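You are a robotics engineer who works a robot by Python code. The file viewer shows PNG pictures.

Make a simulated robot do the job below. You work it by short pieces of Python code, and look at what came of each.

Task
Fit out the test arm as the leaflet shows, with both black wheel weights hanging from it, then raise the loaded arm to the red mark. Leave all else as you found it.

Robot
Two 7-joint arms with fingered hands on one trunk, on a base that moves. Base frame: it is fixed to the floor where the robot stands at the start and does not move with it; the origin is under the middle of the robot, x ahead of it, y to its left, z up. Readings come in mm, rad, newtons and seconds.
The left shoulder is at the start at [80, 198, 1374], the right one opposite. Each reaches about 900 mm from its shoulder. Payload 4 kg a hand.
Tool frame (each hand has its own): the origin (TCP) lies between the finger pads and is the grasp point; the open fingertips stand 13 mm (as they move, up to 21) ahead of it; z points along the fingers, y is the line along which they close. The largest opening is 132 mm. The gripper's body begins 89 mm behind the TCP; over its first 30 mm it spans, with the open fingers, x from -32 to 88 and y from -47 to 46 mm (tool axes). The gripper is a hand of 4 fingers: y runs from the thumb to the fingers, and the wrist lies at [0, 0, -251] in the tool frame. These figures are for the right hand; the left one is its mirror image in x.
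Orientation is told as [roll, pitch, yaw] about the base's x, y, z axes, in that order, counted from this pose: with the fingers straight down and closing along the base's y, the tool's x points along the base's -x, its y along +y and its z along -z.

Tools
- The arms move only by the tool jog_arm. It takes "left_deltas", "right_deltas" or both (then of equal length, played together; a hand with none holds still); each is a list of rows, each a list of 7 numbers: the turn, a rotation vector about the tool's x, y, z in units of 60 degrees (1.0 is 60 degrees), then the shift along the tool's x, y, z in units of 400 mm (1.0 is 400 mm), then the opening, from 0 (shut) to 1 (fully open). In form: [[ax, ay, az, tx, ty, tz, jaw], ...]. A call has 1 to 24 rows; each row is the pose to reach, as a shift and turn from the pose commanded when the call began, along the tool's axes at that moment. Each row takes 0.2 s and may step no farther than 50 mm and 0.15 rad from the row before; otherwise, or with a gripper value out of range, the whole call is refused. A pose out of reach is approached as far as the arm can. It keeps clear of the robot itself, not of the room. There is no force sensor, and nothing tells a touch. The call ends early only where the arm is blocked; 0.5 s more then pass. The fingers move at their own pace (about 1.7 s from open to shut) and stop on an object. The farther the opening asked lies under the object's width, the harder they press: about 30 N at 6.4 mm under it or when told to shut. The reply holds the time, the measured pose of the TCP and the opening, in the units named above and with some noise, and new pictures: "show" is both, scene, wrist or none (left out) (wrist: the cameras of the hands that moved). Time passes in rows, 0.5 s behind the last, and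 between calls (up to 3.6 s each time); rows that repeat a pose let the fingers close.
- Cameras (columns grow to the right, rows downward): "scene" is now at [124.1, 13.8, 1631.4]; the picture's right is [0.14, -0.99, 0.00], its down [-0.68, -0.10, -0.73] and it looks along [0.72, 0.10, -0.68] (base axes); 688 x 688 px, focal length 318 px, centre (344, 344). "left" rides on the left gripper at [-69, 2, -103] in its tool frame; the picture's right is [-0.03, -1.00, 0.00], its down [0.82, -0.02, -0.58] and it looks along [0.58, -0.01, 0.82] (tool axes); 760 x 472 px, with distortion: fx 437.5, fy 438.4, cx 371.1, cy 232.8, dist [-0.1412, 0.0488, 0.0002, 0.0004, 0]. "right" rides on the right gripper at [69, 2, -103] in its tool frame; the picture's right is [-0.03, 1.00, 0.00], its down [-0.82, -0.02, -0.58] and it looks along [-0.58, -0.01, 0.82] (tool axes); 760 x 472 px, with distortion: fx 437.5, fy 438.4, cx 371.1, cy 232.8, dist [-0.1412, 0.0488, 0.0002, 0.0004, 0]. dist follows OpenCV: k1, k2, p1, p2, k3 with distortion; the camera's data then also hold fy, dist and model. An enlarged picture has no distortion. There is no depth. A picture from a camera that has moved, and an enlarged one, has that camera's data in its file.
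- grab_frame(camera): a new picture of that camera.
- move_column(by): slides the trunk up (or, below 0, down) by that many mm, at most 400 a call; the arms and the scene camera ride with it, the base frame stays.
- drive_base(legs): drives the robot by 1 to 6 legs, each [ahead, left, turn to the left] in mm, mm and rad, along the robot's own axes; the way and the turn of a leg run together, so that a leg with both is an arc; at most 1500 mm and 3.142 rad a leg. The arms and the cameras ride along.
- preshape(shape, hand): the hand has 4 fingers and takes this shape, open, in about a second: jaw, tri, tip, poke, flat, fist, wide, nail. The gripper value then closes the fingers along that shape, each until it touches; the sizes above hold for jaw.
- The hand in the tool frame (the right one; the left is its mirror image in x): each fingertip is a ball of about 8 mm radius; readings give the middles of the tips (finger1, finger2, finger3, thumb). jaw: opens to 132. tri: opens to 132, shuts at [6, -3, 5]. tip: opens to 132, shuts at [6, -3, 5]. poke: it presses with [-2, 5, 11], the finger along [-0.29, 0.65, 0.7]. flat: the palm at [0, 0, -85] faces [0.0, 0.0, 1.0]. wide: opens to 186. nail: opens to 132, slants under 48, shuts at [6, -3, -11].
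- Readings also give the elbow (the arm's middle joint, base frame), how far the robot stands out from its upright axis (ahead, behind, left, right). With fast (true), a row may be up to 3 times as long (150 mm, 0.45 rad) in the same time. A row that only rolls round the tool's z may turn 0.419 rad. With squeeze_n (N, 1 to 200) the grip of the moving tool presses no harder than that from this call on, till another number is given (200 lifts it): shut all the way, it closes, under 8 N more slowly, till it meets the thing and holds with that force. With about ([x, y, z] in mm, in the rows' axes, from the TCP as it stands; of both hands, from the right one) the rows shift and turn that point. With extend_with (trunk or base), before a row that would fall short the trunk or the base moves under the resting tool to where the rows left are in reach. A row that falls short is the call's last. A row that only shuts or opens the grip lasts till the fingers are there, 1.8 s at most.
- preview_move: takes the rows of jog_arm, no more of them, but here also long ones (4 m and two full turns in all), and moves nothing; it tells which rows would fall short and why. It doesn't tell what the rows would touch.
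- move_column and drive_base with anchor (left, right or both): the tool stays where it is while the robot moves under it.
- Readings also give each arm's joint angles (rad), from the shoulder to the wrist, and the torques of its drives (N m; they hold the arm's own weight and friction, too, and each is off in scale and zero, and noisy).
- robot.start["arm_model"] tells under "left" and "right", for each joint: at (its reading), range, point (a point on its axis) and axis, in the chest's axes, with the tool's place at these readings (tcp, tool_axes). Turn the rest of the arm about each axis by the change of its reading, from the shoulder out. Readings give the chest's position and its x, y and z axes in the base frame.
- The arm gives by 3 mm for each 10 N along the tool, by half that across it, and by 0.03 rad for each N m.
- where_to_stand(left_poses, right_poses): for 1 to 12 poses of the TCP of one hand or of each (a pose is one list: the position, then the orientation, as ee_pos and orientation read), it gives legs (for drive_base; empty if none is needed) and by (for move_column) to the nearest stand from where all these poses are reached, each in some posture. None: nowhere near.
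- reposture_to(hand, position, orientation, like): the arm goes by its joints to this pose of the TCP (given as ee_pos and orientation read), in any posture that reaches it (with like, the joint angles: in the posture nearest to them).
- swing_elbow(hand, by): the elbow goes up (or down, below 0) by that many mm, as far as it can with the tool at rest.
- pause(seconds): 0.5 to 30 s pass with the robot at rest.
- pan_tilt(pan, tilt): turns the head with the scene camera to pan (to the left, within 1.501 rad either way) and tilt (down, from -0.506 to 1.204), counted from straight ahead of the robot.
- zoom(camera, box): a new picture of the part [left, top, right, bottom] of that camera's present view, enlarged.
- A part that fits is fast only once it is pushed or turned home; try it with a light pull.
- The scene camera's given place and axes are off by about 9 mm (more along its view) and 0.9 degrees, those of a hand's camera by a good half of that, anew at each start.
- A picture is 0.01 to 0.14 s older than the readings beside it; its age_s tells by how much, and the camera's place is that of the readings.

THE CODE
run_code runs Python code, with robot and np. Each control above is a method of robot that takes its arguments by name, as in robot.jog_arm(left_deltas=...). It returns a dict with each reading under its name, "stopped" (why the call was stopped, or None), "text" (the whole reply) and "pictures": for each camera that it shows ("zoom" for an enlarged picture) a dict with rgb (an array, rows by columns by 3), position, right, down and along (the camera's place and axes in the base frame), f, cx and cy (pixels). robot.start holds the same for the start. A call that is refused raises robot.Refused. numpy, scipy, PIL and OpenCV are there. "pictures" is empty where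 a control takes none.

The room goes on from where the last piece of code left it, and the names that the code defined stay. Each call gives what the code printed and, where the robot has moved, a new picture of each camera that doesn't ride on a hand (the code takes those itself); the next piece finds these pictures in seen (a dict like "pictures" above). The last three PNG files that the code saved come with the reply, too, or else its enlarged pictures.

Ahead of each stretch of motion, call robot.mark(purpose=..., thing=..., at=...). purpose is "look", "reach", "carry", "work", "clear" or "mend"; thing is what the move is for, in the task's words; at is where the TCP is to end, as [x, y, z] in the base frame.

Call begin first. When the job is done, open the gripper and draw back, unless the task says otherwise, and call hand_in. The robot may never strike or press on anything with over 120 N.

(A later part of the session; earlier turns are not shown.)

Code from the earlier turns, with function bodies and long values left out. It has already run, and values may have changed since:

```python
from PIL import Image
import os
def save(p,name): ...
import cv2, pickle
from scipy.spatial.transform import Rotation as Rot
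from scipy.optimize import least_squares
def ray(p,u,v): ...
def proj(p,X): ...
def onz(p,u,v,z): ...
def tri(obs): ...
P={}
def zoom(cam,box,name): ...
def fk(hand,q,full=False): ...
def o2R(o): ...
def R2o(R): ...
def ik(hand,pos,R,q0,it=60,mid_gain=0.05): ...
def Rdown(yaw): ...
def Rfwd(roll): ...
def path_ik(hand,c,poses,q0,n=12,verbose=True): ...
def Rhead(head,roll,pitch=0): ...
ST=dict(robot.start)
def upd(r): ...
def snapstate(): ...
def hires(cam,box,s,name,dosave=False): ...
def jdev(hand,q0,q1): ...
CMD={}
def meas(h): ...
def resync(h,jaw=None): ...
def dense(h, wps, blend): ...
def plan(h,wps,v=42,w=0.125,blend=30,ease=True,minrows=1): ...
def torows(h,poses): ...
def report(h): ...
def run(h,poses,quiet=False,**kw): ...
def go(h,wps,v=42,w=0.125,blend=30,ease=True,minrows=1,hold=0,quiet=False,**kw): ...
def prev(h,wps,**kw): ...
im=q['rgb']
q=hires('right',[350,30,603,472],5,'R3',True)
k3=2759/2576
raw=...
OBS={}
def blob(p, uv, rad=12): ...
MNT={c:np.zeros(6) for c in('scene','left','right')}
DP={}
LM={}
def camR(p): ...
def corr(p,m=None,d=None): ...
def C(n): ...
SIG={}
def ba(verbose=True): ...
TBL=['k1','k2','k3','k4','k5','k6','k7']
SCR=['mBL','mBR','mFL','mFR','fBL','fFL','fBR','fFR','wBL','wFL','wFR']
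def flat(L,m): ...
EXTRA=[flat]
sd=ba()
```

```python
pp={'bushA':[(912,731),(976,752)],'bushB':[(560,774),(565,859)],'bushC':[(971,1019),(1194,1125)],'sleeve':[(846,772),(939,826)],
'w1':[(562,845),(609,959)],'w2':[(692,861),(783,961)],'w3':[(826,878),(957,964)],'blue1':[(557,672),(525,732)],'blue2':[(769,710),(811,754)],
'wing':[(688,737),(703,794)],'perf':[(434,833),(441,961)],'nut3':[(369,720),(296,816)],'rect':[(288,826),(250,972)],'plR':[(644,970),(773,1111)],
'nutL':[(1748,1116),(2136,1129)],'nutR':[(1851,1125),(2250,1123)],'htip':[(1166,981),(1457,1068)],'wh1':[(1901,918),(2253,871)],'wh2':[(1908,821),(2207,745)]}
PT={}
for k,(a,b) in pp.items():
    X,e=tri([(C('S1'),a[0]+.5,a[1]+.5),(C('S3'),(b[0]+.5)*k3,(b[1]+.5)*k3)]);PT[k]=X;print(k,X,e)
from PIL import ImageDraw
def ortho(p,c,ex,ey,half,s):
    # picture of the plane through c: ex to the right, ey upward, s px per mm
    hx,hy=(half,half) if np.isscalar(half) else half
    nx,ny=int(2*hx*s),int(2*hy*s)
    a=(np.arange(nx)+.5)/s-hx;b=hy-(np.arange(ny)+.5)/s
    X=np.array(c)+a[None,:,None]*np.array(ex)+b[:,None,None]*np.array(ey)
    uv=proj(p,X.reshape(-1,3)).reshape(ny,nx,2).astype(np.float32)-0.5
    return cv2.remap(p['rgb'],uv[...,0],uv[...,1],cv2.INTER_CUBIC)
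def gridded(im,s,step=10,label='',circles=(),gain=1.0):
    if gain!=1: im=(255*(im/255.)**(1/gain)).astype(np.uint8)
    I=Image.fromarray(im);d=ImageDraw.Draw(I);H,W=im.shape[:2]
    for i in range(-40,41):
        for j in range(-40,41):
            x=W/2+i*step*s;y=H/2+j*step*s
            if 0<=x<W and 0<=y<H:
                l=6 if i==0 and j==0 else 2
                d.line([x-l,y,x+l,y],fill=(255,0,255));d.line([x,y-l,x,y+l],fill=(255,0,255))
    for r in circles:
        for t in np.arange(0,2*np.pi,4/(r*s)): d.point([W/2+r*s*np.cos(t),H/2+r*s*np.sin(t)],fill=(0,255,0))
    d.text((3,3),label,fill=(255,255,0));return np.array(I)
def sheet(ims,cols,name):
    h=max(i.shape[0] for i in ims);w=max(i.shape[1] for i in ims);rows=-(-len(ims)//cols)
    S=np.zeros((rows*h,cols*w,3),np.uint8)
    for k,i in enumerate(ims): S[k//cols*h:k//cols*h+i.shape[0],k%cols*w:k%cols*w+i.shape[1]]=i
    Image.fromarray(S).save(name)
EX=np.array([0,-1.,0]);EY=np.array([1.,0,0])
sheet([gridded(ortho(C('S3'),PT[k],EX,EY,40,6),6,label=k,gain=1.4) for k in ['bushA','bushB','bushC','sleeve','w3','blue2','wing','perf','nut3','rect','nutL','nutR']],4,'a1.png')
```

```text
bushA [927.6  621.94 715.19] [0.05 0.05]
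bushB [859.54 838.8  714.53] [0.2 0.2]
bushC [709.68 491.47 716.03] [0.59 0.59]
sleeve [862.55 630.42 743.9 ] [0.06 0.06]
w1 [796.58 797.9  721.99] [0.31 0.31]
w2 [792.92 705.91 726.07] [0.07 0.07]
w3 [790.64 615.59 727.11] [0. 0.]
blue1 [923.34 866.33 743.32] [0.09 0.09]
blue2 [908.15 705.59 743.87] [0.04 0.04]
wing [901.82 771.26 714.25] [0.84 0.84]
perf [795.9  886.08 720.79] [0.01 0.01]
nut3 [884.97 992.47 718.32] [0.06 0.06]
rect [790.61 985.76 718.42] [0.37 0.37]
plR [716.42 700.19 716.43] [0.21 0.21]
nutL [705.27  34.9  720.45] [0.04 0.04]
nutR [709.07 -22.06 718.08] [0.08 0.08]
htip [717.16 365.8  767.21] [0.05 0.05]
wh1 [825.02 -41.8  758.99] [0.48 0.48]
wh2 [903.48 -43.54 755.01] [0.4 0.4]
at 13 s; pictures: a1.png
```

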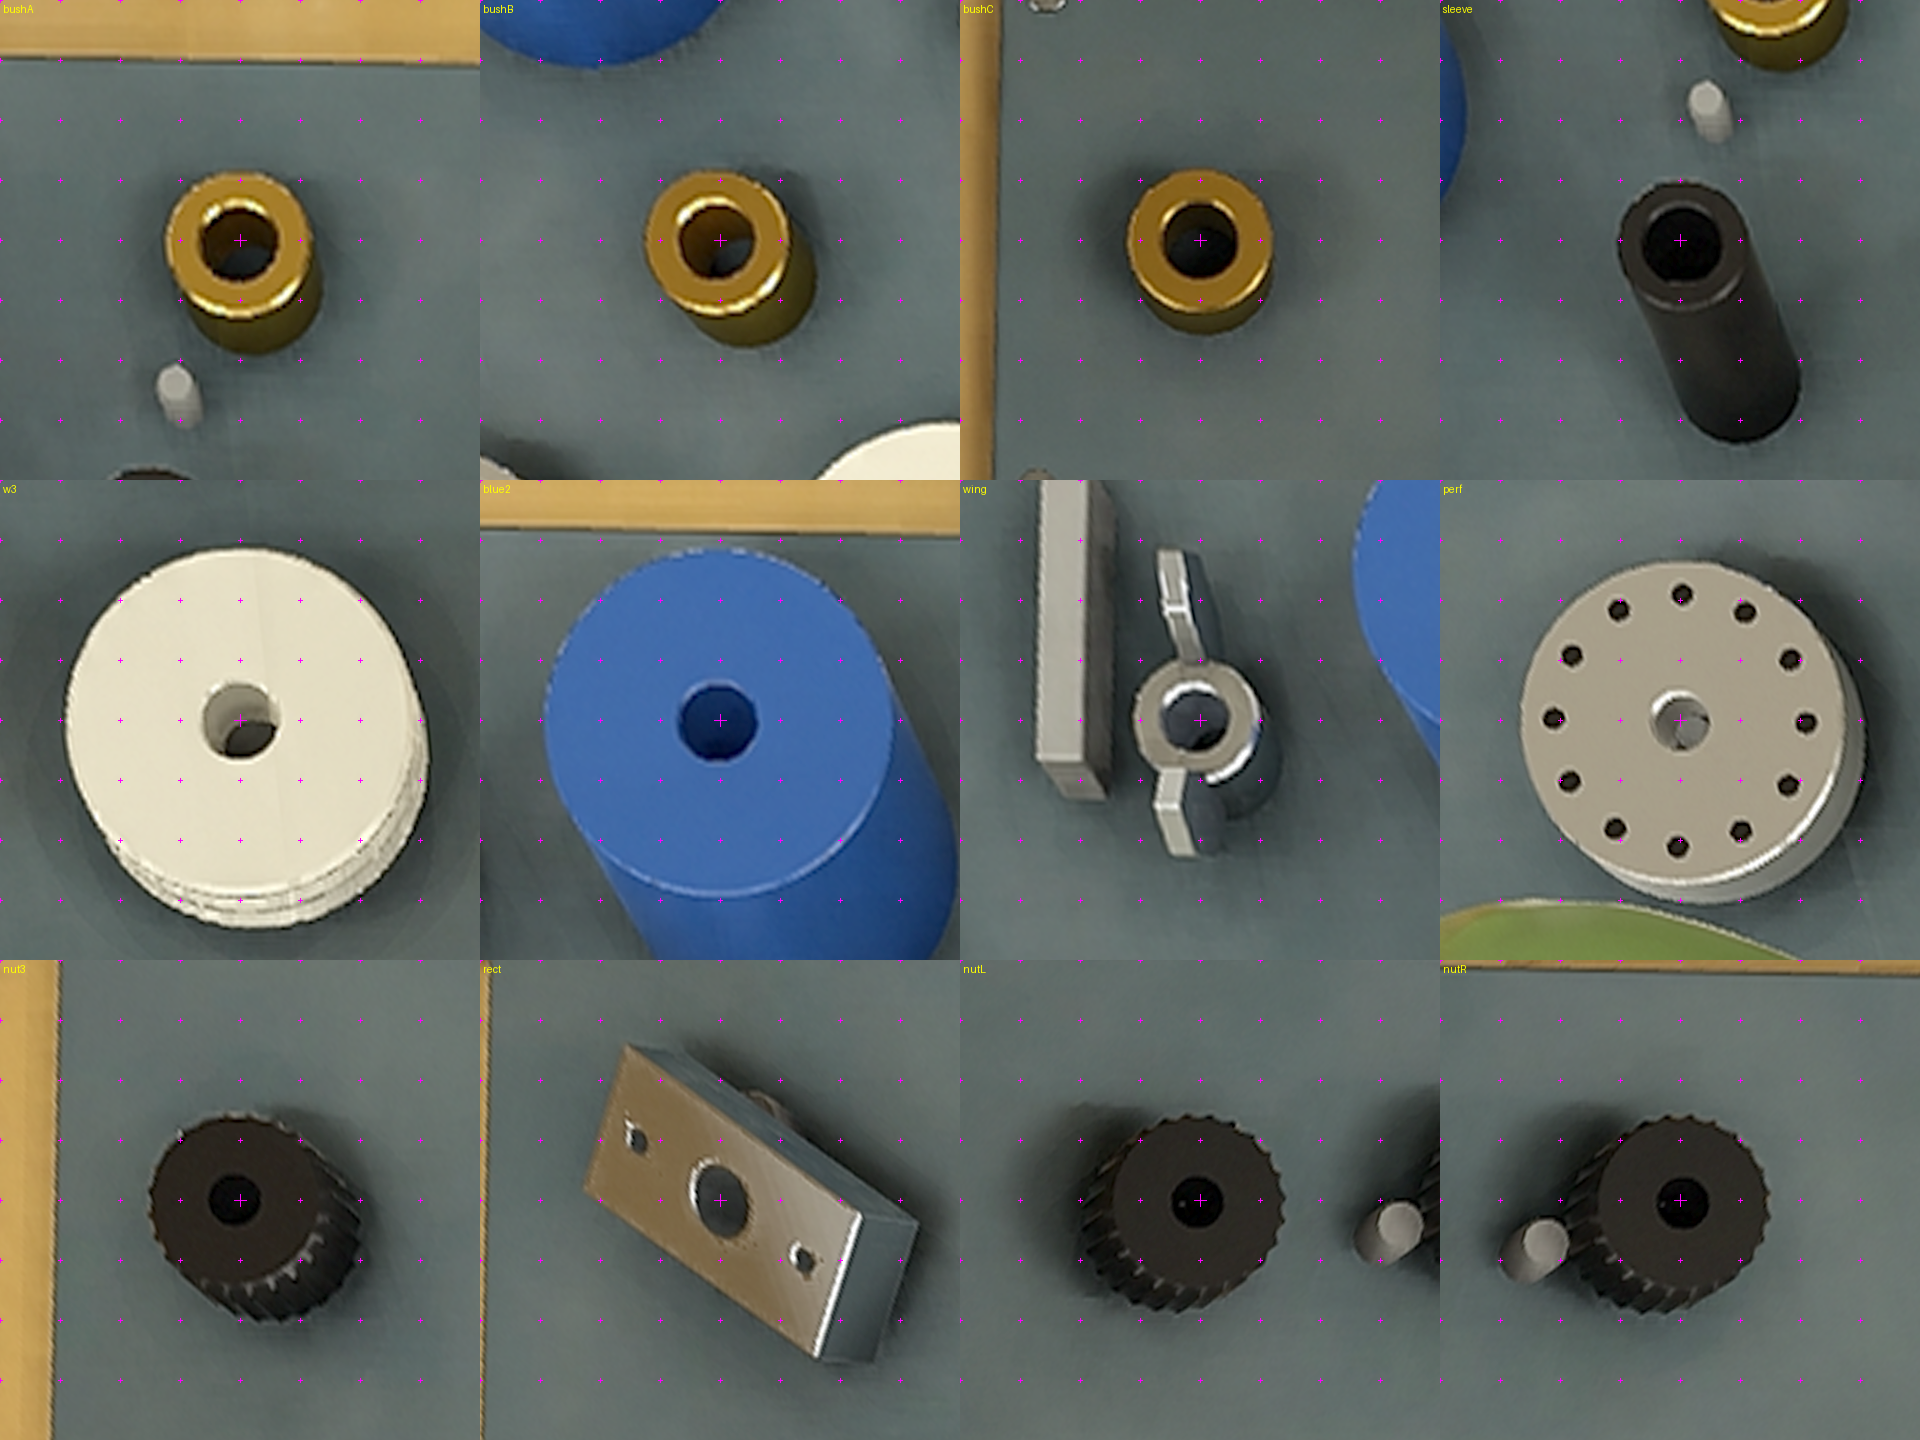

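```python
Lp=[('bushC',[710,491,717],Rdown(np.pi/2)),('bushA',[928,622,717],Rdown(np.pi/2)),('blue1',[923,866,730],Rdown(np.pi/2)),('nut3',[885,992,718],Rdown(np.pi/2)),('rect',[790,986,720],Rdown(np.pi/2)),
 ('L0',[805,555,1028],Rfwd(0)),('M0',[815,394,1028],Rfwd(0)),('R1',[925,134,1028],Rfwd(0)),('S0',[800,134,823],Rfwd(0)),('S1',[850,134,823],Rfwd(0))]
Rp_=[('hang',[713,260,730],Rdown(np.pi/2)),('nutR',[709,-22,718],Rdown(np.pi)),('wh2',[910,-43,755],Rhead(0,np.pi,0.6)),('R0',[805,134,1028],Rfwd(np.pi)),('M0',[820,394,1028],Rfwd(np.pi/2)),('S0',[820,134,823],Rhead(0,np.pi,0.6))]
seedL=[[0,0.4,0.6,0.7,2.4,2.0,-0.7],[-1,-0.3,0.7,1.8,1.5,1.3,-1]]
seedR=[[0.6,-0.2,1.1,0.8,0.8,-2.1,1.0],[0,-0.6,0.6,2.2,0.3,-0.9,1.1]]
for c in [(276,433,1180),(276,433,1130),(310,450,1180),(310,450,1130),(330,450,1150),(310,470,1130)]:
    out=[]
    for hand,lst,seeds in(('left',Lp,seedL),('right',Rp_,seedR)):
        for n,pos,R in lst:
            res=[ik(hand,np.array(pos)-np.array(c),R,s,it=50) for s in seeds]
            res.sort(key=lambda r:(r[1]>1,-r[2] if r[1]<=1 else r[1]))
            q,e,m=res[0];wd=np.linalg.norm(np.array(pos)-251*R[:,2]-np.array(c)-[77.5,197*(1 if hand=='left' else -1),0])
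            out.append('%s:%s(%d)'%(n,'%.2f'%m if e<1 else 'X%.0f'%e,wd))
    print(c,' '.join(out))
# wrist size
def drawpts(p,pts,rads,name,box=None):
    I=Image.fromarray(p['rgb']);d=ImageDraw.Draw(I)
    for X in pts:
        uv=proj(p,X);dist=np.dot(np.array(X)-p['position'],p['along'])
        for r in rads:
            k=r*p['f']/dist;d.ellipse([uv[0]-k,uv[1]-k,uv[0]+k,uv[1]+k],outline=(255,0,255))
    if box: I=I.crop(box)
    I.save(name)
sc=dict(robot.start['pictures']['scene']);sc['cam']='scene';sc=corr(sc)
sc2=dict(sc);sc2['rgb']=cv2.resize(sc['rgb'],None,fx=2,fy=2,interpolation=cv2.INTER_CUBIC);sc2.update(f=sc['f']*2,cx=688,cy=688)
drawpts(sc2,[[637.4,-41.5,1126.7+251],[637.4,-41.5,1126.7+170],[238.5,212.7,986+251]],[30,50,70],'a1.png',(250,400,1100,1300))
```

```text
(276, 433, 1180) bushC:0.49(437) bushA:0.39(612) blue1:0.21(647) nut3:X159(676) rect:0.41(600) L0:0.46(262) M0:0.78(350) R1:0.68(609) S0:0.42(641) S1:X13(658) hang:X416(411) nutR:0.57(487) wh2:0.89(529) R0:0.44(271) M0:0.64(307) S0:0.68(352)
(276, 433, 1130) bushC:0.31(415) bushA:0.51(596) blue1:0.38(634) nut3:X21(662) rect:0.51(585) L0:0.45(237) M0:0.78(332) R1:0.72(599) S0:0.61(615) S1:0.51(632) hang:X501(389) nutR:0.39(467) wh2:1.01(504) R0:0.44(246) M0:0.64(286) S0:0.66(324)
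(310, 450, 1180) bushC:0.45(416) bushA:0.48(581) blue1:0.40(611) nut3:0.28(641) rect:0.47(566) L0:0.37(243) M0:0.75(343) R1:0.70(606) S0:0.34(645) S1:X24(659) hang:X388(381) nutR:0.55(472) wh2:0.91(517) R0:0.37(254) M0:0.50(275) S0:0.61(333)
(310, 450, 1130) bushC:0.28(393) bushA:0.54(564) blue1:0.51(597) nut3:0.40(626) rect:0.55(549) L0:0.37(215) M0:0.75(324) R1:0.73(596) S0:0.59(619) S1:0.50(634) hang:X430(358) nutR:0.35(452) wh2:1.03(491) R0:0.39(228) M0:0.49(251) S0:0.58(303)
(330, 450, 1150) bushC:0.33(385) bushA:0.52(551) blue1:0.51(585) nut3:0.41(616) rect:0.55(541) L0:0.31(211) M0:0.71(321) R1:0.76(590) S0:0.56(624) S1:0.47(637) hang:X375(349) nutR:0.40(446) wh2:0.99(488) R0:0.33(224) M0:0.43(246) S0:0.54(301)
(310, 470, 1130) bushC:0.29(401) bushA:0.53(566) blue1:0.53(590) nut3:0.44(615) rect:0.55(537) L0:0.40(225) M0:0.81(340) R1:0.65(613) S0:0.48(635) S1:X4(650) hang:X417(358) nutR:0.39(465) wh2:1.01(503) R0:0.42(239) M0:0.44(240) S0:0.61(312)
at 13 s; pictures: a1.png
```

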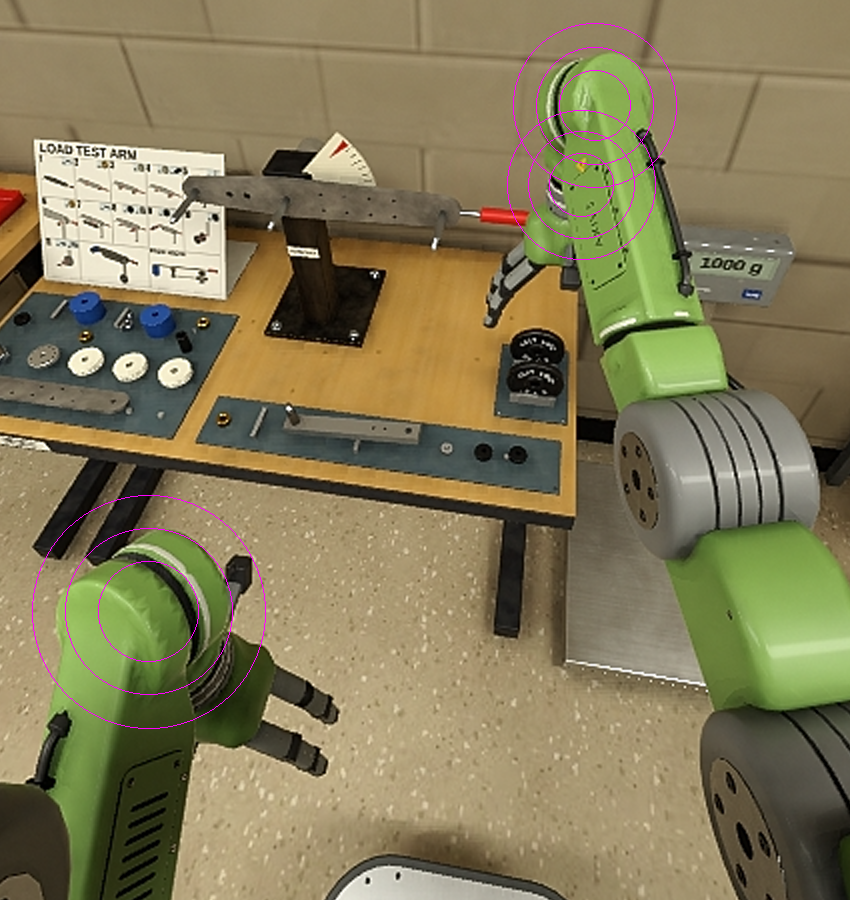

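```python
robot.mark(purpose='reach',thing='trunk lowered to reach the parts on the bench',at=[512,647,780])
r=upd(robot.move_column(by=-135));print(r['text'])
resync('left');resync('right')
```

```text
clock: 13.7
left_ee_pos: [511.0, 646.5, 902.8]
left_orientation: [0.0, 0.0, 0.003]
left_grip_width: 131.9
left_shape: jaw
left_fingertips: [[-17.9, 74.2, 4.9], [17.8, 73.6, 4.6], [18.3, -74.1, 4.5], [-17.8, -74.4, 4.6]]
left_joint angles: [0.093, -1.127, 1.023, 2.126, 1.972, 2.723, -2.831]
left_joint torques: [0.49, -2.43, 6.67, 3.65, 0.0, -0.02, 0.01]
left_elbow: [221.2, 620.4, 1055.0]
left hand out of reach, approached as far as the arm can: row 1 (row 1: the arm would meet the robot's body; short by 123.0 mm and 0.0 rad)
right_ee_pos: [676.5, -53.3, 1115.7]
right_orientation: [-1.57, -0.003, 1.721]
right_grip_width: 132.1
right_shape: jaw
right_fingertips: [[17.1, 73.2, 5.5], [-18.1, 74.1, 5.0], [-17.7, -74.0, 4.2], [17.9, -74.4, 5.1]]
right_joint angles: [1.356, -0.354, 0.826, 1.585, 2.115, -1.831, 2.635]
right_joint torques: [-2.03, 9.61, 12.87, 7.03, 1.61, 0.81, 0.09]
right_elbow: [366.5, 187.4, 1007.0]
trunk travel left (down, up): [-706.0, 134.0]
robot x, y, heading: [273.8, 437.3, 0.001]
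stands out: [419.0, 275.0, 295.0, 603.0]
chest position: [276.5, 433.6, 1297.9]
chest axes: [[1.0, 0.0014, -0.0004], [-0.0014, 1.0, 0.0007], [0.0004, -0.0007, 1.0]]
head pan, tilt: [0.002, 0.949]
at 14 s; pictures: scene
```

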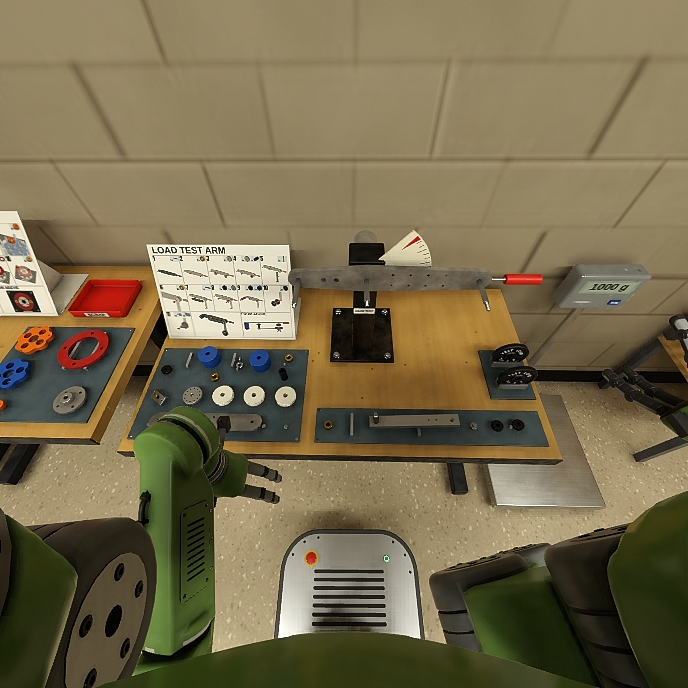

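```python
TH=-0.018  # heading of the bench
robot.mark(purpose='reach',thing='brass bush (step 2)',at=[710,473,717])
r=upd(robot.preshape(shape='tip',hand='left'));print(ST['left_fingertips'],ST['left_grip_width'])
resync('left',1.0)
w=[([620,570,870],Rdown(0.8),0.6),([710,473,800],Rdown(np.pi/2),0.32)]
r=prev('left',w)
if 'every row is in reach' in r['text']:
    r=go('left',w);print(ST['left_fingertips'])
    r=upd(robot.move_column(by=-120,anchor='left'));print(r['text'])
    report('left');resync('right')
    rr=robot.grab_frame(camera='left');save(rr['pictures']['left'],'left.png')
```

```text
[[-17.9, 74.2, 4.9], [17.8, 73.6, 4.6], [18.3, -74.1, 4.5], [-17.8, -74.4, 4.6]] 131.9
14 rows; every row is in reach
left fingertips at the last pose, as now bent (base frame): [[636.0, 491.0, 796.0], [636.0, 455.0, 796.0], [784.0, 455.0, 796.0], [784.0, 491.0, 796.0]]
left t=18.3 pos [710.9 473.6 799.5] ori [-0.    0.    1.57] grip 42.0 | meas-cmd [ 0.9  0.6 -0.5] mrad [-0.  -1.  -3.8] q [-0.42 -0.1   0.55  1.45  2.22  2.42 -0.51]
[[-17.3, 29.4, 4.6], [17.8, 29.3, 4.7], [18.0, -29.5, 5.3], [-17.5, -29.4, 5.7]]
clock: 22.2
left_ee_pos: [710.6, 474.0, 801.0]
left_orientation: [-0.001, 0.0, 1.567]
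left_grip_width: 42.1
left_shape: tip
left_fingertips: [[-17.3, 29.4, 4.6], [17.8, 29.3, 4.7], [18.0, -29.5, 5.3], [-17.5, -29.4, 5.7]]
left_joint angles: [-0.421, -0.159, 0.759, 1.435, 1.936, 2.765, -0.791]
left_joint torques: [0.21, 11.6, 10.39, 3.68, -0.1, -0.01, 0.04]
left_elbow: [442.5, 594.1, 948.1]
right_ee_pos: [677.8, -54.0, 1036.3]
right_orientation: [-1.568, -0.003, 1.72]
right_grip_width: 132.1
right_shape: jaw
right_fingertips: [[17.1, 73.2, 5.5], [-18.1, 74.1, 5.0], [-17.7, -74.0, 4.2], [17.9, -74.4, 5.1]]
right_joint angles: [1.358, -0.274, 0.651, 1.677, 2.117, -1.833, 2.634]
right_joint torques: [-1.95, 9.38, 12.01, 7.51, 1.47, 0.79, 0.11]
right_elbow: [369.4, 187.2, 929.6]
right hand out of reach, approached as far as the arm can: row 1
trunk travel left (down, up): [-642.0, 198.0]
robot x, y, heading: [273.8, 437.3, 0.001]
stands out: [502.0, 275.0, 286.0, 603.0]
chest position: [277.2, 434.2, 1232.6]
chest axes: [[1.0, 0.0014, -0.0012], [-0.0014, 1.0, 0.001], [0.0012, -0.001, 1.0]]
head pan, tilt: [0.002, 0.949]
left t=22.2 pos [710.6 474.  801. ] ori [-0.    0.    1.57] grip 42.1 | meas-cmd [0.6 1.  1. ] mrad [-0.  -1.  -3.8] q [-0.42 -0.16  0.76  1.44  1.94  2.77 -0.79]
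at 22 s; pictures: scene, left.png
```

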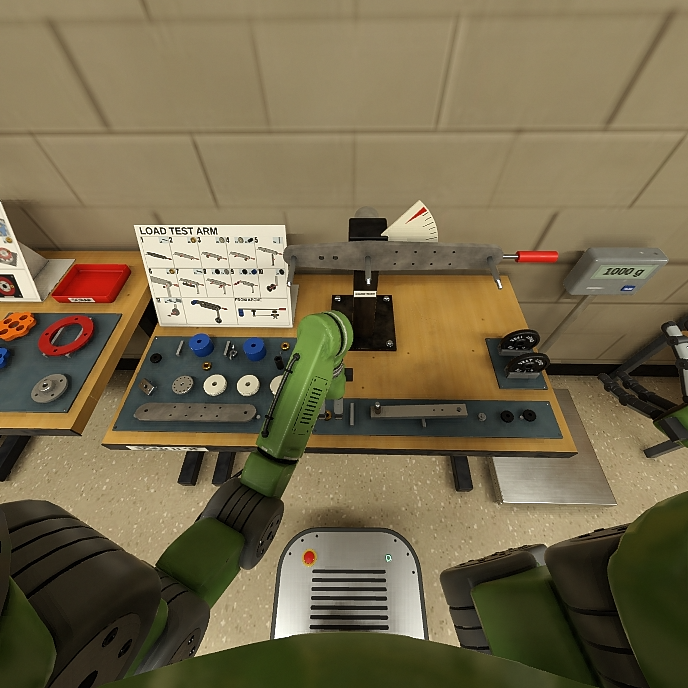

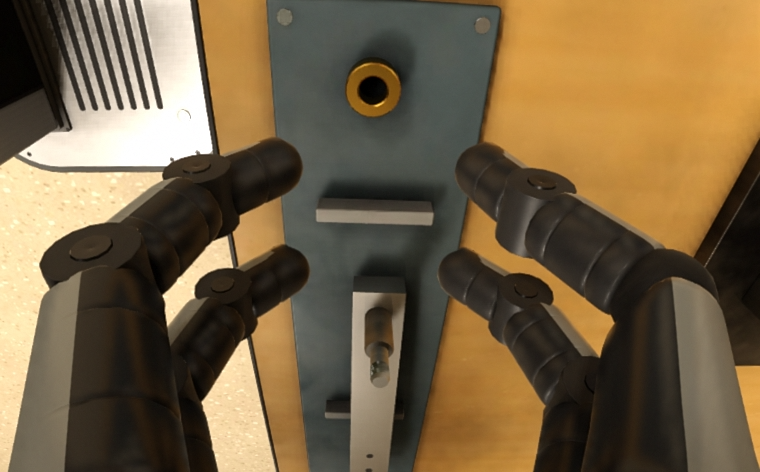

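```python
q=hires('left',[253,0,507,472],3,'L1',True);print(q['rgb'].shape)
q=hires('right',[400,30,653,472],5,'R4');
q=hires('scene',[100,205,560,435],6,'S4')
def look(n,keys,name,half=40,cols=8):
    ims=[]
    for k in keys:
        uv=proj(C(n),LM[k]);im=P[n]['rgb']
        if not(0<=uv[0]<im.shape[1] and 0<=uv[1]<im.shape[0]): continue
        M=np.array([[3,0,3*(half-uv[0]+0.5)-0.5],[0,3,3*(half-uv[1]+0.5)-0.5]])
        ims.append(gridded(cv2.warpAffine(im,M,(6*half,6*half),flags=cv2.INTER_CUBIC),3,label='%s %s %.0f,%.0f'%(n,k,*uv),gain=1.3))
    return ims
save(P['L1'],'a1.png')
```

```text
(1389, 765, 3)
at 22 s; pictures: L1.png, a1.png
```

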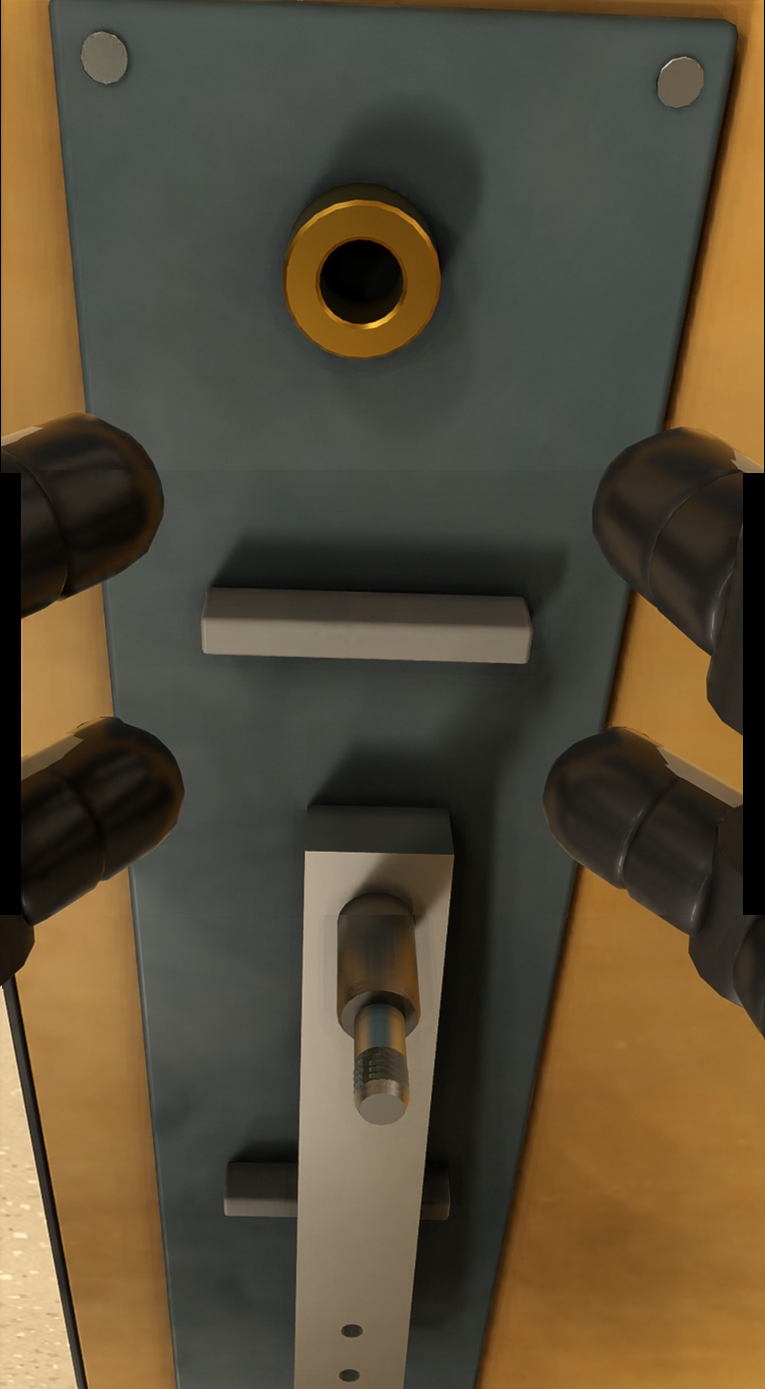

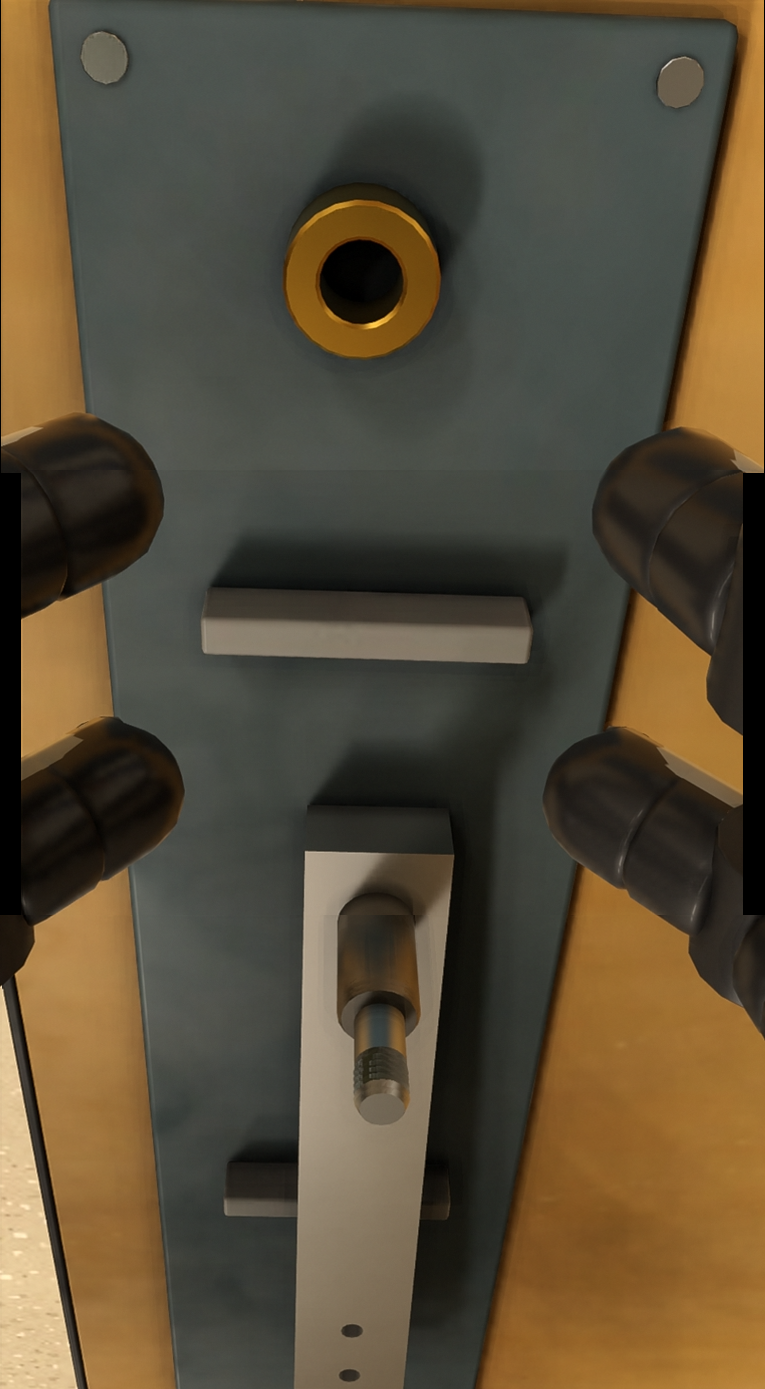

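```python
for k,uv in {'fFL':(104,57),'fBL':(680,82),'hs1':(351.5,1331),'hs2':(349,1375),'htip':(381,1108),'bushC':(361.5,281)}.items(): OBS[('L1',k)]=np.array(uv)+0.5
for k in ['htip','bushC']:
    OBS[('S1',k)]=np.array(pp[k][0])+.5;OBS[('S3',k)]=(np.array(pp[k][1])+.5)*k3
RAD={'k':4,'h':3.2,'g':3.2,'b':6}
def autoobs(n,keys=None,tol=6):
    c=C(n);got=[]
    for k in (keys or ['k1','k2','k3','k4','k5','k6','k7','h1','h2','h3','h4','g1','g2','g3','g4','b1','b2']):
        dist=np.dot(LM[k]-c['position'],c['along'])
        if dist<30: continue
        uv=proj(c,LM[k]);s=c['f']/dist;H,W=c['rgb'].shape[:2]
        if not(0<uv[0]<W and 0<uv[1]<H): continue
        rad=int(RAD[k[0]]*s*1.5+tol*0.7)
        b=blob(c,uv,rad)
        if b is None: continue
        b=blob(c,b,rad)
        if b is None or np.linalg.norm(b-uv)>tol: continue
        g=c['rgb'].astype(float).mean(2);x,y=int(b[0]),int(b[1]);ring=np.median(np.r_[g[y-rad,x-rad:x+rad],g[y+rad,x-rad:x+rad]])
        if g[y-1:y+2,x-1:x+2].mean()>0.88*ring: continue
        OBS[(n,k)]=b;got.append(k)
    print(n,got)
autoobs('S4');autoobs('R4',tol=9)
def toolcam(n):
    # nominal camera pose in the tool frame
    p=P[n];h=p['cam'];t=p['st'][h+'_ee_pos'];R=o2R(p['st'][h+'_orientation'])
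    return R.T@(p['position']-t),R.T@camR(p)
print(toolcam('L1'),toolcam('R3'),toolcam('R0'))
def intool(n,m=None):
    p=P[n];t,R=toolcam(n);q=dict(p);q.update(position=t,right=R[:,0],down=R[:,1],along=R[:,2]);return corr(q,m)
TIPS=[('L1',[-18,29.3,5],(81,496)),('L1',[-18,-29.4,5],(677,511)),('L1',[18,29.3,5],(111,790)),('L1',[18,-29.4,5],(617,800))]
def tipres(L,m): return np.concatenate([(proj(intool(n,m[P[n]['cam']]),X)-uv)/5 for n,X,uv in TIPS])
EXTRA=[flat,tipres]
sd=ba();print(tipres(None,MNT)*5)
for k in ['tL','tM','tR','h1','k4','fBL','bushC','htip']: print(k,LM[k],sd[k])
```

```text
S4 ['k1', 'k2', 'k3', 'k4', 'k5', 'h1', 'h2', 'h3', 'h4', 'g1', 'g2', 'g3', 'g4', 'b1', 'b2']
R4 []
(array([ -67.69,    2.15, -103.  ]), array([[-0.02,  0.82,  0.58],
       [-1.  , -0.02, -0.01],
       [ 0.  , -0.58,  0.82]])) (array([  69.  ,    1.68, -103.49]), array([[-0.02, -0.82, -0.58],
       [ 1.  , -0.02, -0.01],
       [-0.  , -0.58,  0.82]])) (array([  70.6 ,    2.6 , -102.57]), array([[-0.02, -0.82, -0.58],
       [ 1.  , -0.02, -0.02],
       [ 0.  , -0.58,  0.82]]))
scene [ -0.57  -4.7   -7.99  -2.47 -10.45   6.44] +- [1.17 1.58 1.67 1.79 1.25 1.65]
left [-1.07 -4.09 -2.27  3.81  0.19 -1.05] +- [0.66 0.52 0.74 3.16 4.24 2.82]
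right [-1.4  -1.5  -5.35 -2.81 -4.82 -0.4 ] +- [0.98 0.77 1.2  1.69 1.39 1.68]
L1 6 rms 0.09 worst 0.2 htip [-0.08 -0.06  0.02  0.13 -0.18  0.01]
R0 15 rms 0.21 worst 0.4 wFR [-0.05  0.04 -0.08 -0.59 -0.51 -0.24]
R3 18 rms 0.53 worst 1.1 tL [ 0.05 -0.05  0.07  0.5   0.38  0.23]
S1 43 rms 0.81 worst 2.7 lTR [-0.04  0.05  0.07 -0.32  0.1  -0.25]
S3 43 rms 0.53 worst 1.4 htip [ 0.06  0.   -0.04  0.1  -0.06 -0.02]
S4 15 rms 0.24 worst 0.6 b2 [-0.02 -0.06 -0.04  0.2  -0.13  0.33]
[-4.03  4.62  2.15  3.42 -0.42 -3.79  6.81 -3.54]
tL [ 852.38  552.86 1030.21] [0.87 0.74 1.11]
tM [ 854.31  392.42 1030.46] [0.73 0.75 0.96]
tR [ 840.9   132.62 1030.4 ] [0.66 0.86 0.86]
h1 [ 935.23  330.99 1045.99] [0.7  0.8  0.95]
k4 [795.41 394.29 699.83] [0.62 0.59 0.79]
fBL [755.27 516.61 706.36] [0.62 0.55 0.77]
bushC [709.26 490.04 717.15] [0.48 0.54 0.9 ]
htip [715.42 363.85 771.54] [0.43 0.64 0.61]
at 22 s; pictures: none, as the robot has not moved
```

```python
from scipy.ndimage import gaussian_filter, map_coordinates
NOM={}
def nomrefresh():
    for h in('left','right'):
        Rs=[toolcam(n)[1] for n in P if P[n].get('cam')==h]
        NOM[h]=(np.array([-69. if h=='left' else 69.,2,-103]),Rot.from_matrix(Rs).mean().as_matrix())
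nomrefresh()
def intool(n,m=None):
    p=P[n];t,R=NOM[p['cam']];q=dict(p);q.update(position=t,right=R[:,0],down=R[:,1],along=R[:,2]);return corr(q,m)
def toolpose(p):
    # tool pose implied by a hand picture's camera pose
    t,R=NOM[p['cam']];Rt=camR(p)@R.T;return np.array(p['position'])-Rt@t,Rt
def fitcirc(p,c,ex,ey,r,win=1.5,s=20,fixr=False,arcs=None,sign=0,it=3):
    c=np.array(c,float);ex=np.array(ex,float);ey=np.array(ey,float)
    for k in range(it):
        half=r+win+1.5;im=ortho(p,c,ex,ey,half,s).astype(float);N=im.shape[0]
        im=gaussian_filter(im,(1.5,1.5,0))
        ang=np.arange(0,360,3.)
        if arcs: ang=np.array([a for a in ang if any((a-a0)%360<=(a1-a0)%360 for a0,a1 in arcs)])
        ang=np.radians(ang);rr=np.arange(r-win,r+win,0.04)
        X=half*s-0.5+np.outer(np.cos(ang),rr)*s;Y=half*s-0.5-np.outer(np.sin(ang),rr)*s
        pr=np.stack([map_coordinates(np.sqrt(im[...,i]),[Y,X],order=1) for i in range(3)],-1)
        g=np.gradient(pr,axis=1);g=np.linalg.norm(g,axis=2) if sign==0 else sign*g.mean(2)
        j=g.argmax(1);ok=(j>1)&(j<len(rr)-2);w=g.max(1);w=np.clip(w/np.median(w),0,1)[ok]
        px=(rr[j]*np.cos(ang))[ok];py=(rr[j]*np.sin(ang))[ok]
        f=lambda x:w*(np.hypot(px-x[0],py-x[1])-(r if fixr else x[2]))
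        so=least_squares(f,[0,0,r],loss='cauchy',f_scale=0.12 if k else 0.3)
        c=c+so.x[0]*ex+so.x[1]*ey
        if not fixr: r=so.x[2]
        win=max(0.5,win*0.6)
    return c,r,float(np.median(np.abs(so.fun)))
sd=ba(False);print(MNT,tipres(None,MNT)*5)
c1,r1,e=fitcirc(C('L1'),LM['bushC'],EX,EY,12,arcs=[(-100,100)]);print(c1,r1,e)
c2,r2,e=fitcirc(C('L1'),LM['bushC'],EX,EY,6.5);print(c2,r2,e)
for z in [704.5,705.5,706.5]:
    print(z,fitcirc(C('L1'),[c1[0],c1[1],z],EX,EY,12,arcs=[(130,230)],fixr=True,win=0.8))
print([np.mean([LM[k][2] for k in S_]) for S_ in (TBL,SCR)], toolpose(P['L1'])[0],ST['left_ee_pos'])
ims=[gridded(ortho(C('L1'),c1,EX,EY,20,12),12,circles=[r1,r2],gain=1.6),gridded(ortho(C('S3'),c1,EX,EY,20,12),12,circles=[r1,r2],gain=1.6),gridded(ortho(C('S1'),c1,EX,EY,20,12),12,circles=[r1,r2],gain=1.6)]
sheet(ims,3,'a1.png')
Image.fromarray(P['R4']['rgb']).rotate(-90,expand=True).resize((1100,650)).save('a2.png')
```

```text
{'scene': array([  0.04,  -4.6 ,  -8.04,  -2.36, -10.31,   6.31]), 'left': array([-1.21, -3.05, -2.  ,  3.72, -0.37, -1.53]), 'right': array([-1.89, -1.57, -5.72, -2.87, -4.73, -0.56])} [-2.61  5.43  1.16  4.41  0.65 -4.13  6.12 -3.65]
[709.15 489.06 717.79] 11.700553635545681 0.058258032700131857
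[708.91 488.94 717.79] 6.25675943408753 0.018895540027477432
704.5 (array([708.87, 488.29, 704.5 ]), 12, 0.01995645391265377)
705.5 (array([708.87, 488.51, 705.5 ]), 12, 0.021319677187790376)
706.5 (array([708.85, 488.73, 706.5 ]), 12, 0.024860255417351595)
[np.float64(700.4573223086169), np.float64(706.9900485882313)] [710.44 472.69 801.  ] [710.6, 474.0, 801.0]
at 22 s; pictures: a1.png, a2.png
```

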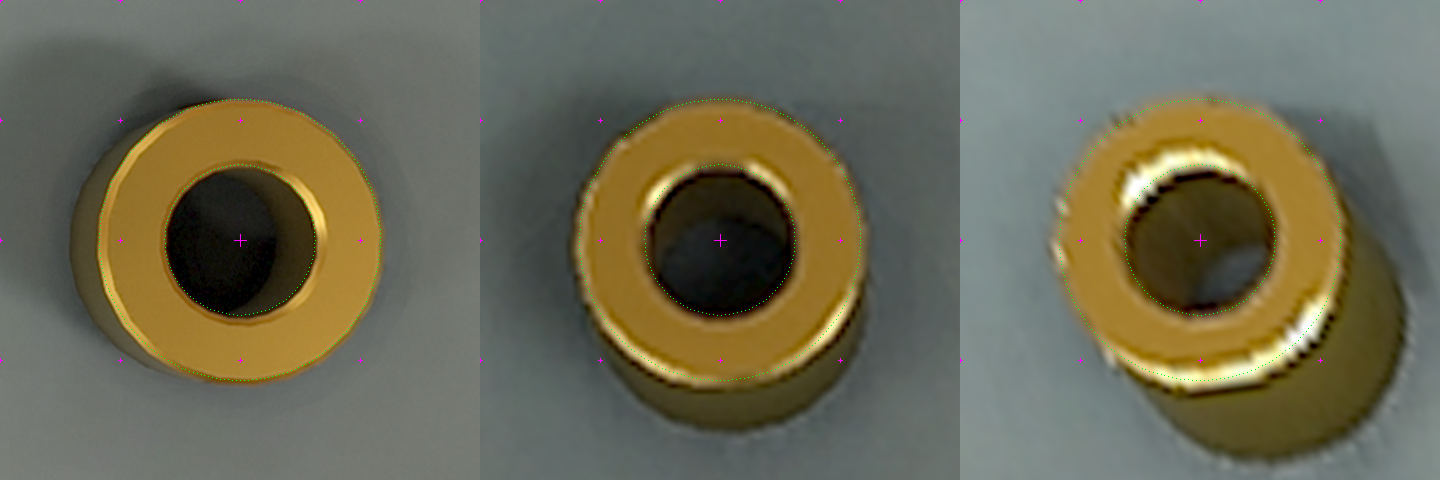

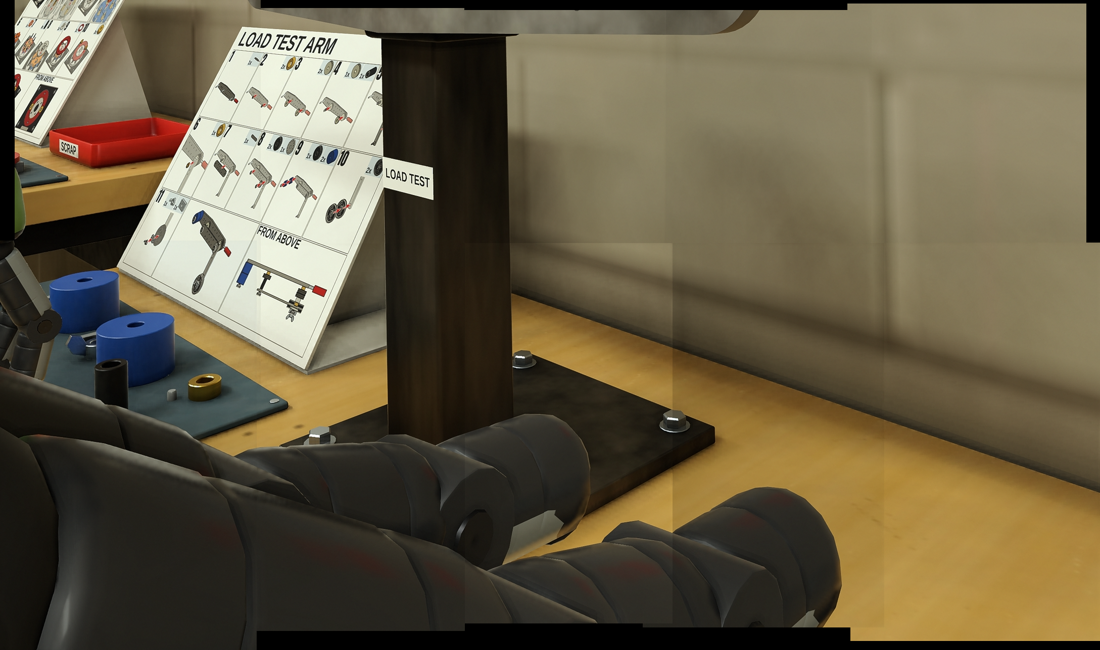

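```python
q=hires('right',[304,0,456,472],5,'R4');autoobs('R4',tol=9)
go('left',[([709,471,719.3],Rdown(np.pi/2),0.29)],v=25)
q=hires('left',[190,0,570,236],2,'L2',True)
print(toolpose(q)[0],ST['left_fingertips'])
```

```text
R4 ['h1', 'h2', 'h3', 'h4', 'g1', 'g2', 'g3', 'g4', 'b2']
left t=23.6 pos [708.4 470.7 720.2] ori [0.   0.   1.57] grip 38.9 | meas-cmd [-0.6 -0.3  0.9] mrad [ 0.   1.  -1.8] q [-0.43 -0.04  0.39  1.51  2.25  2.37 -0.46]
[709.3  470.15 721.26] [[-18.7, 27.5, 4.7], [17.3, 27.0, 4.9], [17.7, -28.1, 4.8], [-17.8, -27.0, 5.1]]
at 24 s; pictures: scene, L2.png
```

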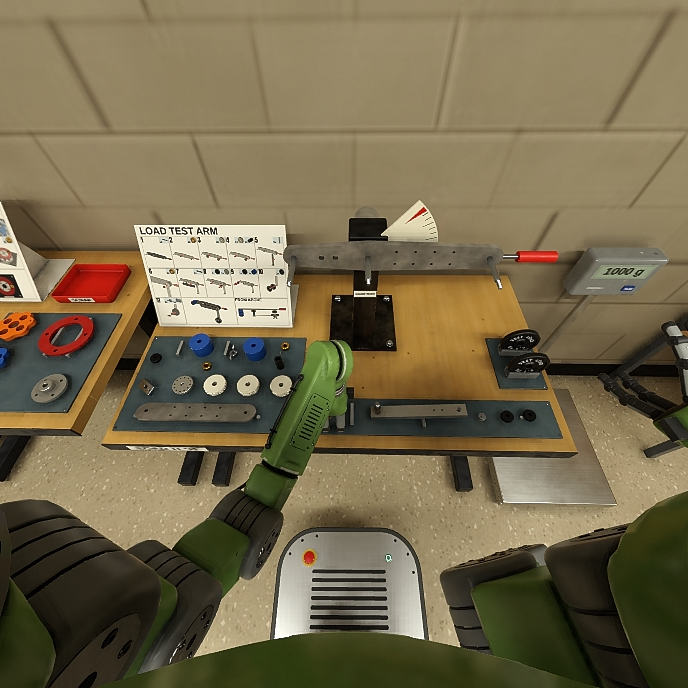

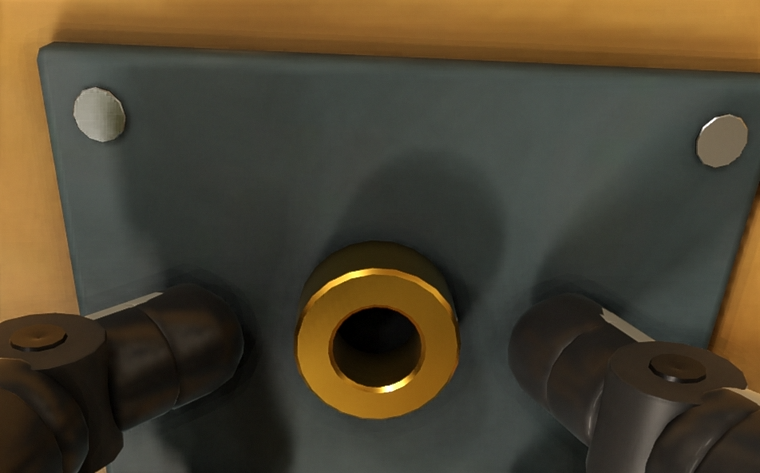

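```python
OBS[('L2','fFL')]=np.array([100,114.5]);OBS[('L2','fBL')]=np.array([722.5,141.3])
def circobs(n,k,r,**kw):
    c,rr,e=fitcirc(C(n),LM[k],EX,EY,r,**kw);OBS[(n,k)]=proj(C(n),c);return c,rr,e
print(circobs('L2','bushC',7.0,win=0.5),circobs('L1','bushC',7.0,win=0.5))
nomrefresh();sd=ba();print(tipres(None,MNT)*5)
for k in ['tL','tM','tR','h1','k4','fBL','bushC']: print(k,LM[k],sd[k])
def toT(n,X):
    c=C(n);ct=intool(n);Rc=camR(c);Rt=camR(ct);return ct['position']+Rt@Rc.T@(np.array(X)-c['position'])
print('bush in tool',toT('L2',LM['bushC']),'screw',toT('L2',LM['fBL']),toT('L2',LM['fFL']))
print(toolcam('L2')[0])
```

```text
(array([709.31, 488.81, 717.79]), np.float64(6.34708571623061), 0.03202515434029518) (array([708.89, 488.44, 717.79]), np.float64(6.778537697421237), 0.03234674315786901)
scene [-0.22 -4.71 -7.83 -2.25 -9.86  6.58] +- [1.13 1.56 1.6  1.75 1.21 1.61]
left [-1.35 -3.26 -1.77  2.05 -0.03 -1.19] +- [0.55 0.47 0.67 2.67 3.4  2.37]
right [-1.87 -1.45 -5.65 -2.54 -4.66 -0.01] +- [0.95 0.76 1.11 1.59 1.35 1.63]
L1 6 rms 0.59 worst 1.1 bushC [ 0.04 -0.15 -0.17  0.43  0.12  0.38]
L2 3 rms 0.26 worst 0.3 bushC [-0.16  0.06  0.18 -0.28 -0.4  -0.36]
R0 15 rms 0.22 worst 0.4 wFR [-0.09  0.06 -0.11 -0.94 -0.63 -0.29]
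R3 18 rms 0.82 worst 2.6 b2 [-0.02 -0.01  0.11  0.66  0.21 -0.19]
R4 9 rms 2.28 worst 6.8 b2 [ 0.1  -0.05 -0.02  0.16  0.28  0.49]
S1 43 rms 0.84 worst 2.8 lTR [-0.11  0.06  0.12 -0.34 -0.21 -0.29]
S3 43 rms 0.57 worst 1.4 bushC [ 0.1  -0.   -0.06  0.07  0.06 -0.01]
S4 15 rms 0.23 worst 0.6 b1 [ 0.01 -0.07 -0.06  0.25  0.07  0.37]
[-3.12  5.77  1.95  4.    0.58 -3.54  6.83 -3.81]
tL [ 852.1   551.8  1030.81] [0.8  0.66 1.06]
tM [ 853.98  391.55 1031.08] [0.66 0.68 0.91]
tR [ 840.46  132.03 1031.05] [0.6  0.8  0.82]
h1 [ 934.67  330.15 1046.72] [0.61 0.73 0.88]
k4 [795.11 393.28 700.99] [0.5  0.51 0.67]
fBL [754.98 515.66 707.72] [0.43 0.44 0.63]
bushC [709.02 488.54 717.71] [0.34 0.47 0.72]
bush in tool [-18.6    0.05   3.48] screw [-45.82 -45.85  13.44] [-47.17  37.74  13.62]
[ -68.4     1.23 -104.1 ]
at 24 s; pictures: none, as the robot has not moved
```

```python
del OBS[('R4','b2')]
p=CMD['left'][0]+[0,0.5,-1.2];R=CMD['left'][1]
run('left',[(p,R,0.22),(p,R,0.0),(p,R,0.0)],squeeze_n=25)
print(ST['left_fingertips'])
q=hires('left',[190,60,570,296],2,'L3',True)
```

```text
left t=25.1 pos [709.5 472.5 721.7] ori [-0.   -0.    1.57] grip 15.3 | meas-cmd [0.5 1.  3.6] mrad [ 1.  -1.  -3.8] q [-0.43 -0.04  0.39  1.51  2.25  2.37 -0.47]
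[[-18.1, 20.2, 4.7], [17.3, 8.3, 4.5], [17.4, -11.0, 4.5], [-18.0, -18.3, 5.7]]
at 25 s; pictures: scene, L3.png
```

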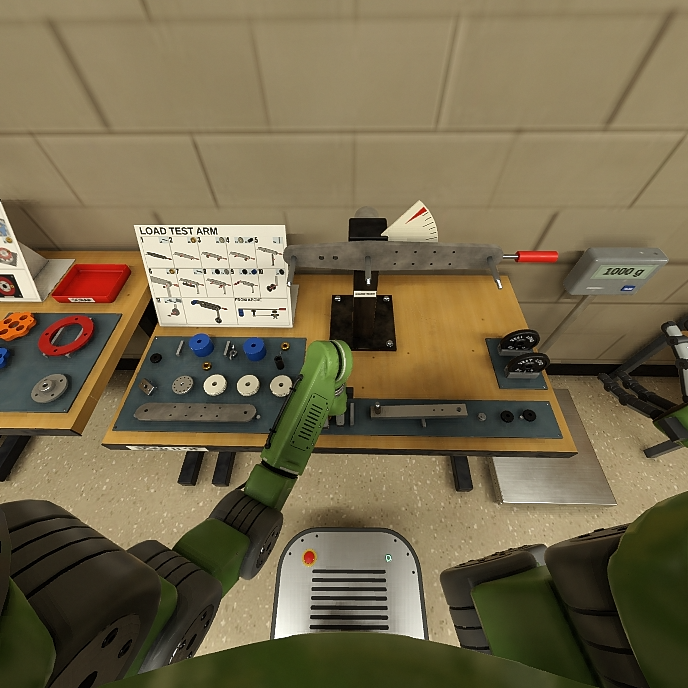

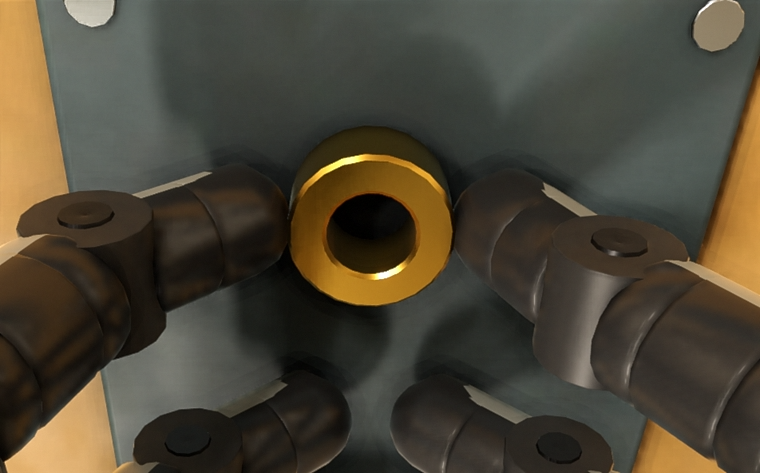

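```python
print(toolpose(P['L3'])[0],toolcam('L3')[0])
TX=np.array([0,-1.,0]);TY=np.array([-1.,0,0])   # picture axes in the left tool frame
print(fitcirc(intool('L3'),[-18.3,0.8,2.5],TX,TY,12,arcs=[(180,360)],fixr=True))
AX=np.array([np.cos(TH),np.sin(TH),0])
def at_pin(tip,d,off,R): return np.array(tip)+d*AX-R@np.array(off)
RF=Rhead(TH,0)
off=[-18.3,0.8,13.5]
tgt=at_pin(LM['tR'],-14,off,RF);print(tgt)
p0=CMD['left'][0]
w=[(p0+[0,0,50],None),([735,330,900],Rot.from_rotvec(Rot.from_matrix(RF@Rdown(np.pi/2).T).as_rotvec()*0.5).as_matrix()@Rdown(np.pi/2)),(tgt-25*AX,RF),(tgt,RF)]
r=prev('left',w)
if 'every row is in reach' in r['text']:
    robot.mark(purpose='carry',thing='brass bush onto the right pin (step 2)',at=[float(x) for x in at_pin(LM['tR'],92,off,RF)])
    go('left',w,hold=1)
    q=hires('left',[190,0,570,472],2,'L4',True)
```

```text
[711.11 470.98 720.31] [ -67.6     0.35 -101.53]
(array([-18.26,   1.08,   2.5 ]), 12, 0.09916647569773931)
[ 812.95  131.73 1012.75]
20 rows; every row is in reach
left fingertips at the last pose, as now bent (base frame): [[816.0, 152.0, 1033.0], [816.0, 141.0, 997.0], [816.0, 121.0, 997.0], [817.0, 113.0, 1033.0]]
left t=29.8 pos [ 811.6  131.9 1015.5] ori [-2.12 -1.57  2.1 ] grip 0.1 | meas-cmd [-1.35  0.17  2.75] mrad [-0.69 -0.4  -9.  ] q [-1.18  0.47  0.39  0.88  1.25  1.37 -0.56]
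at 30 s; pictures: scene, L4.png
```

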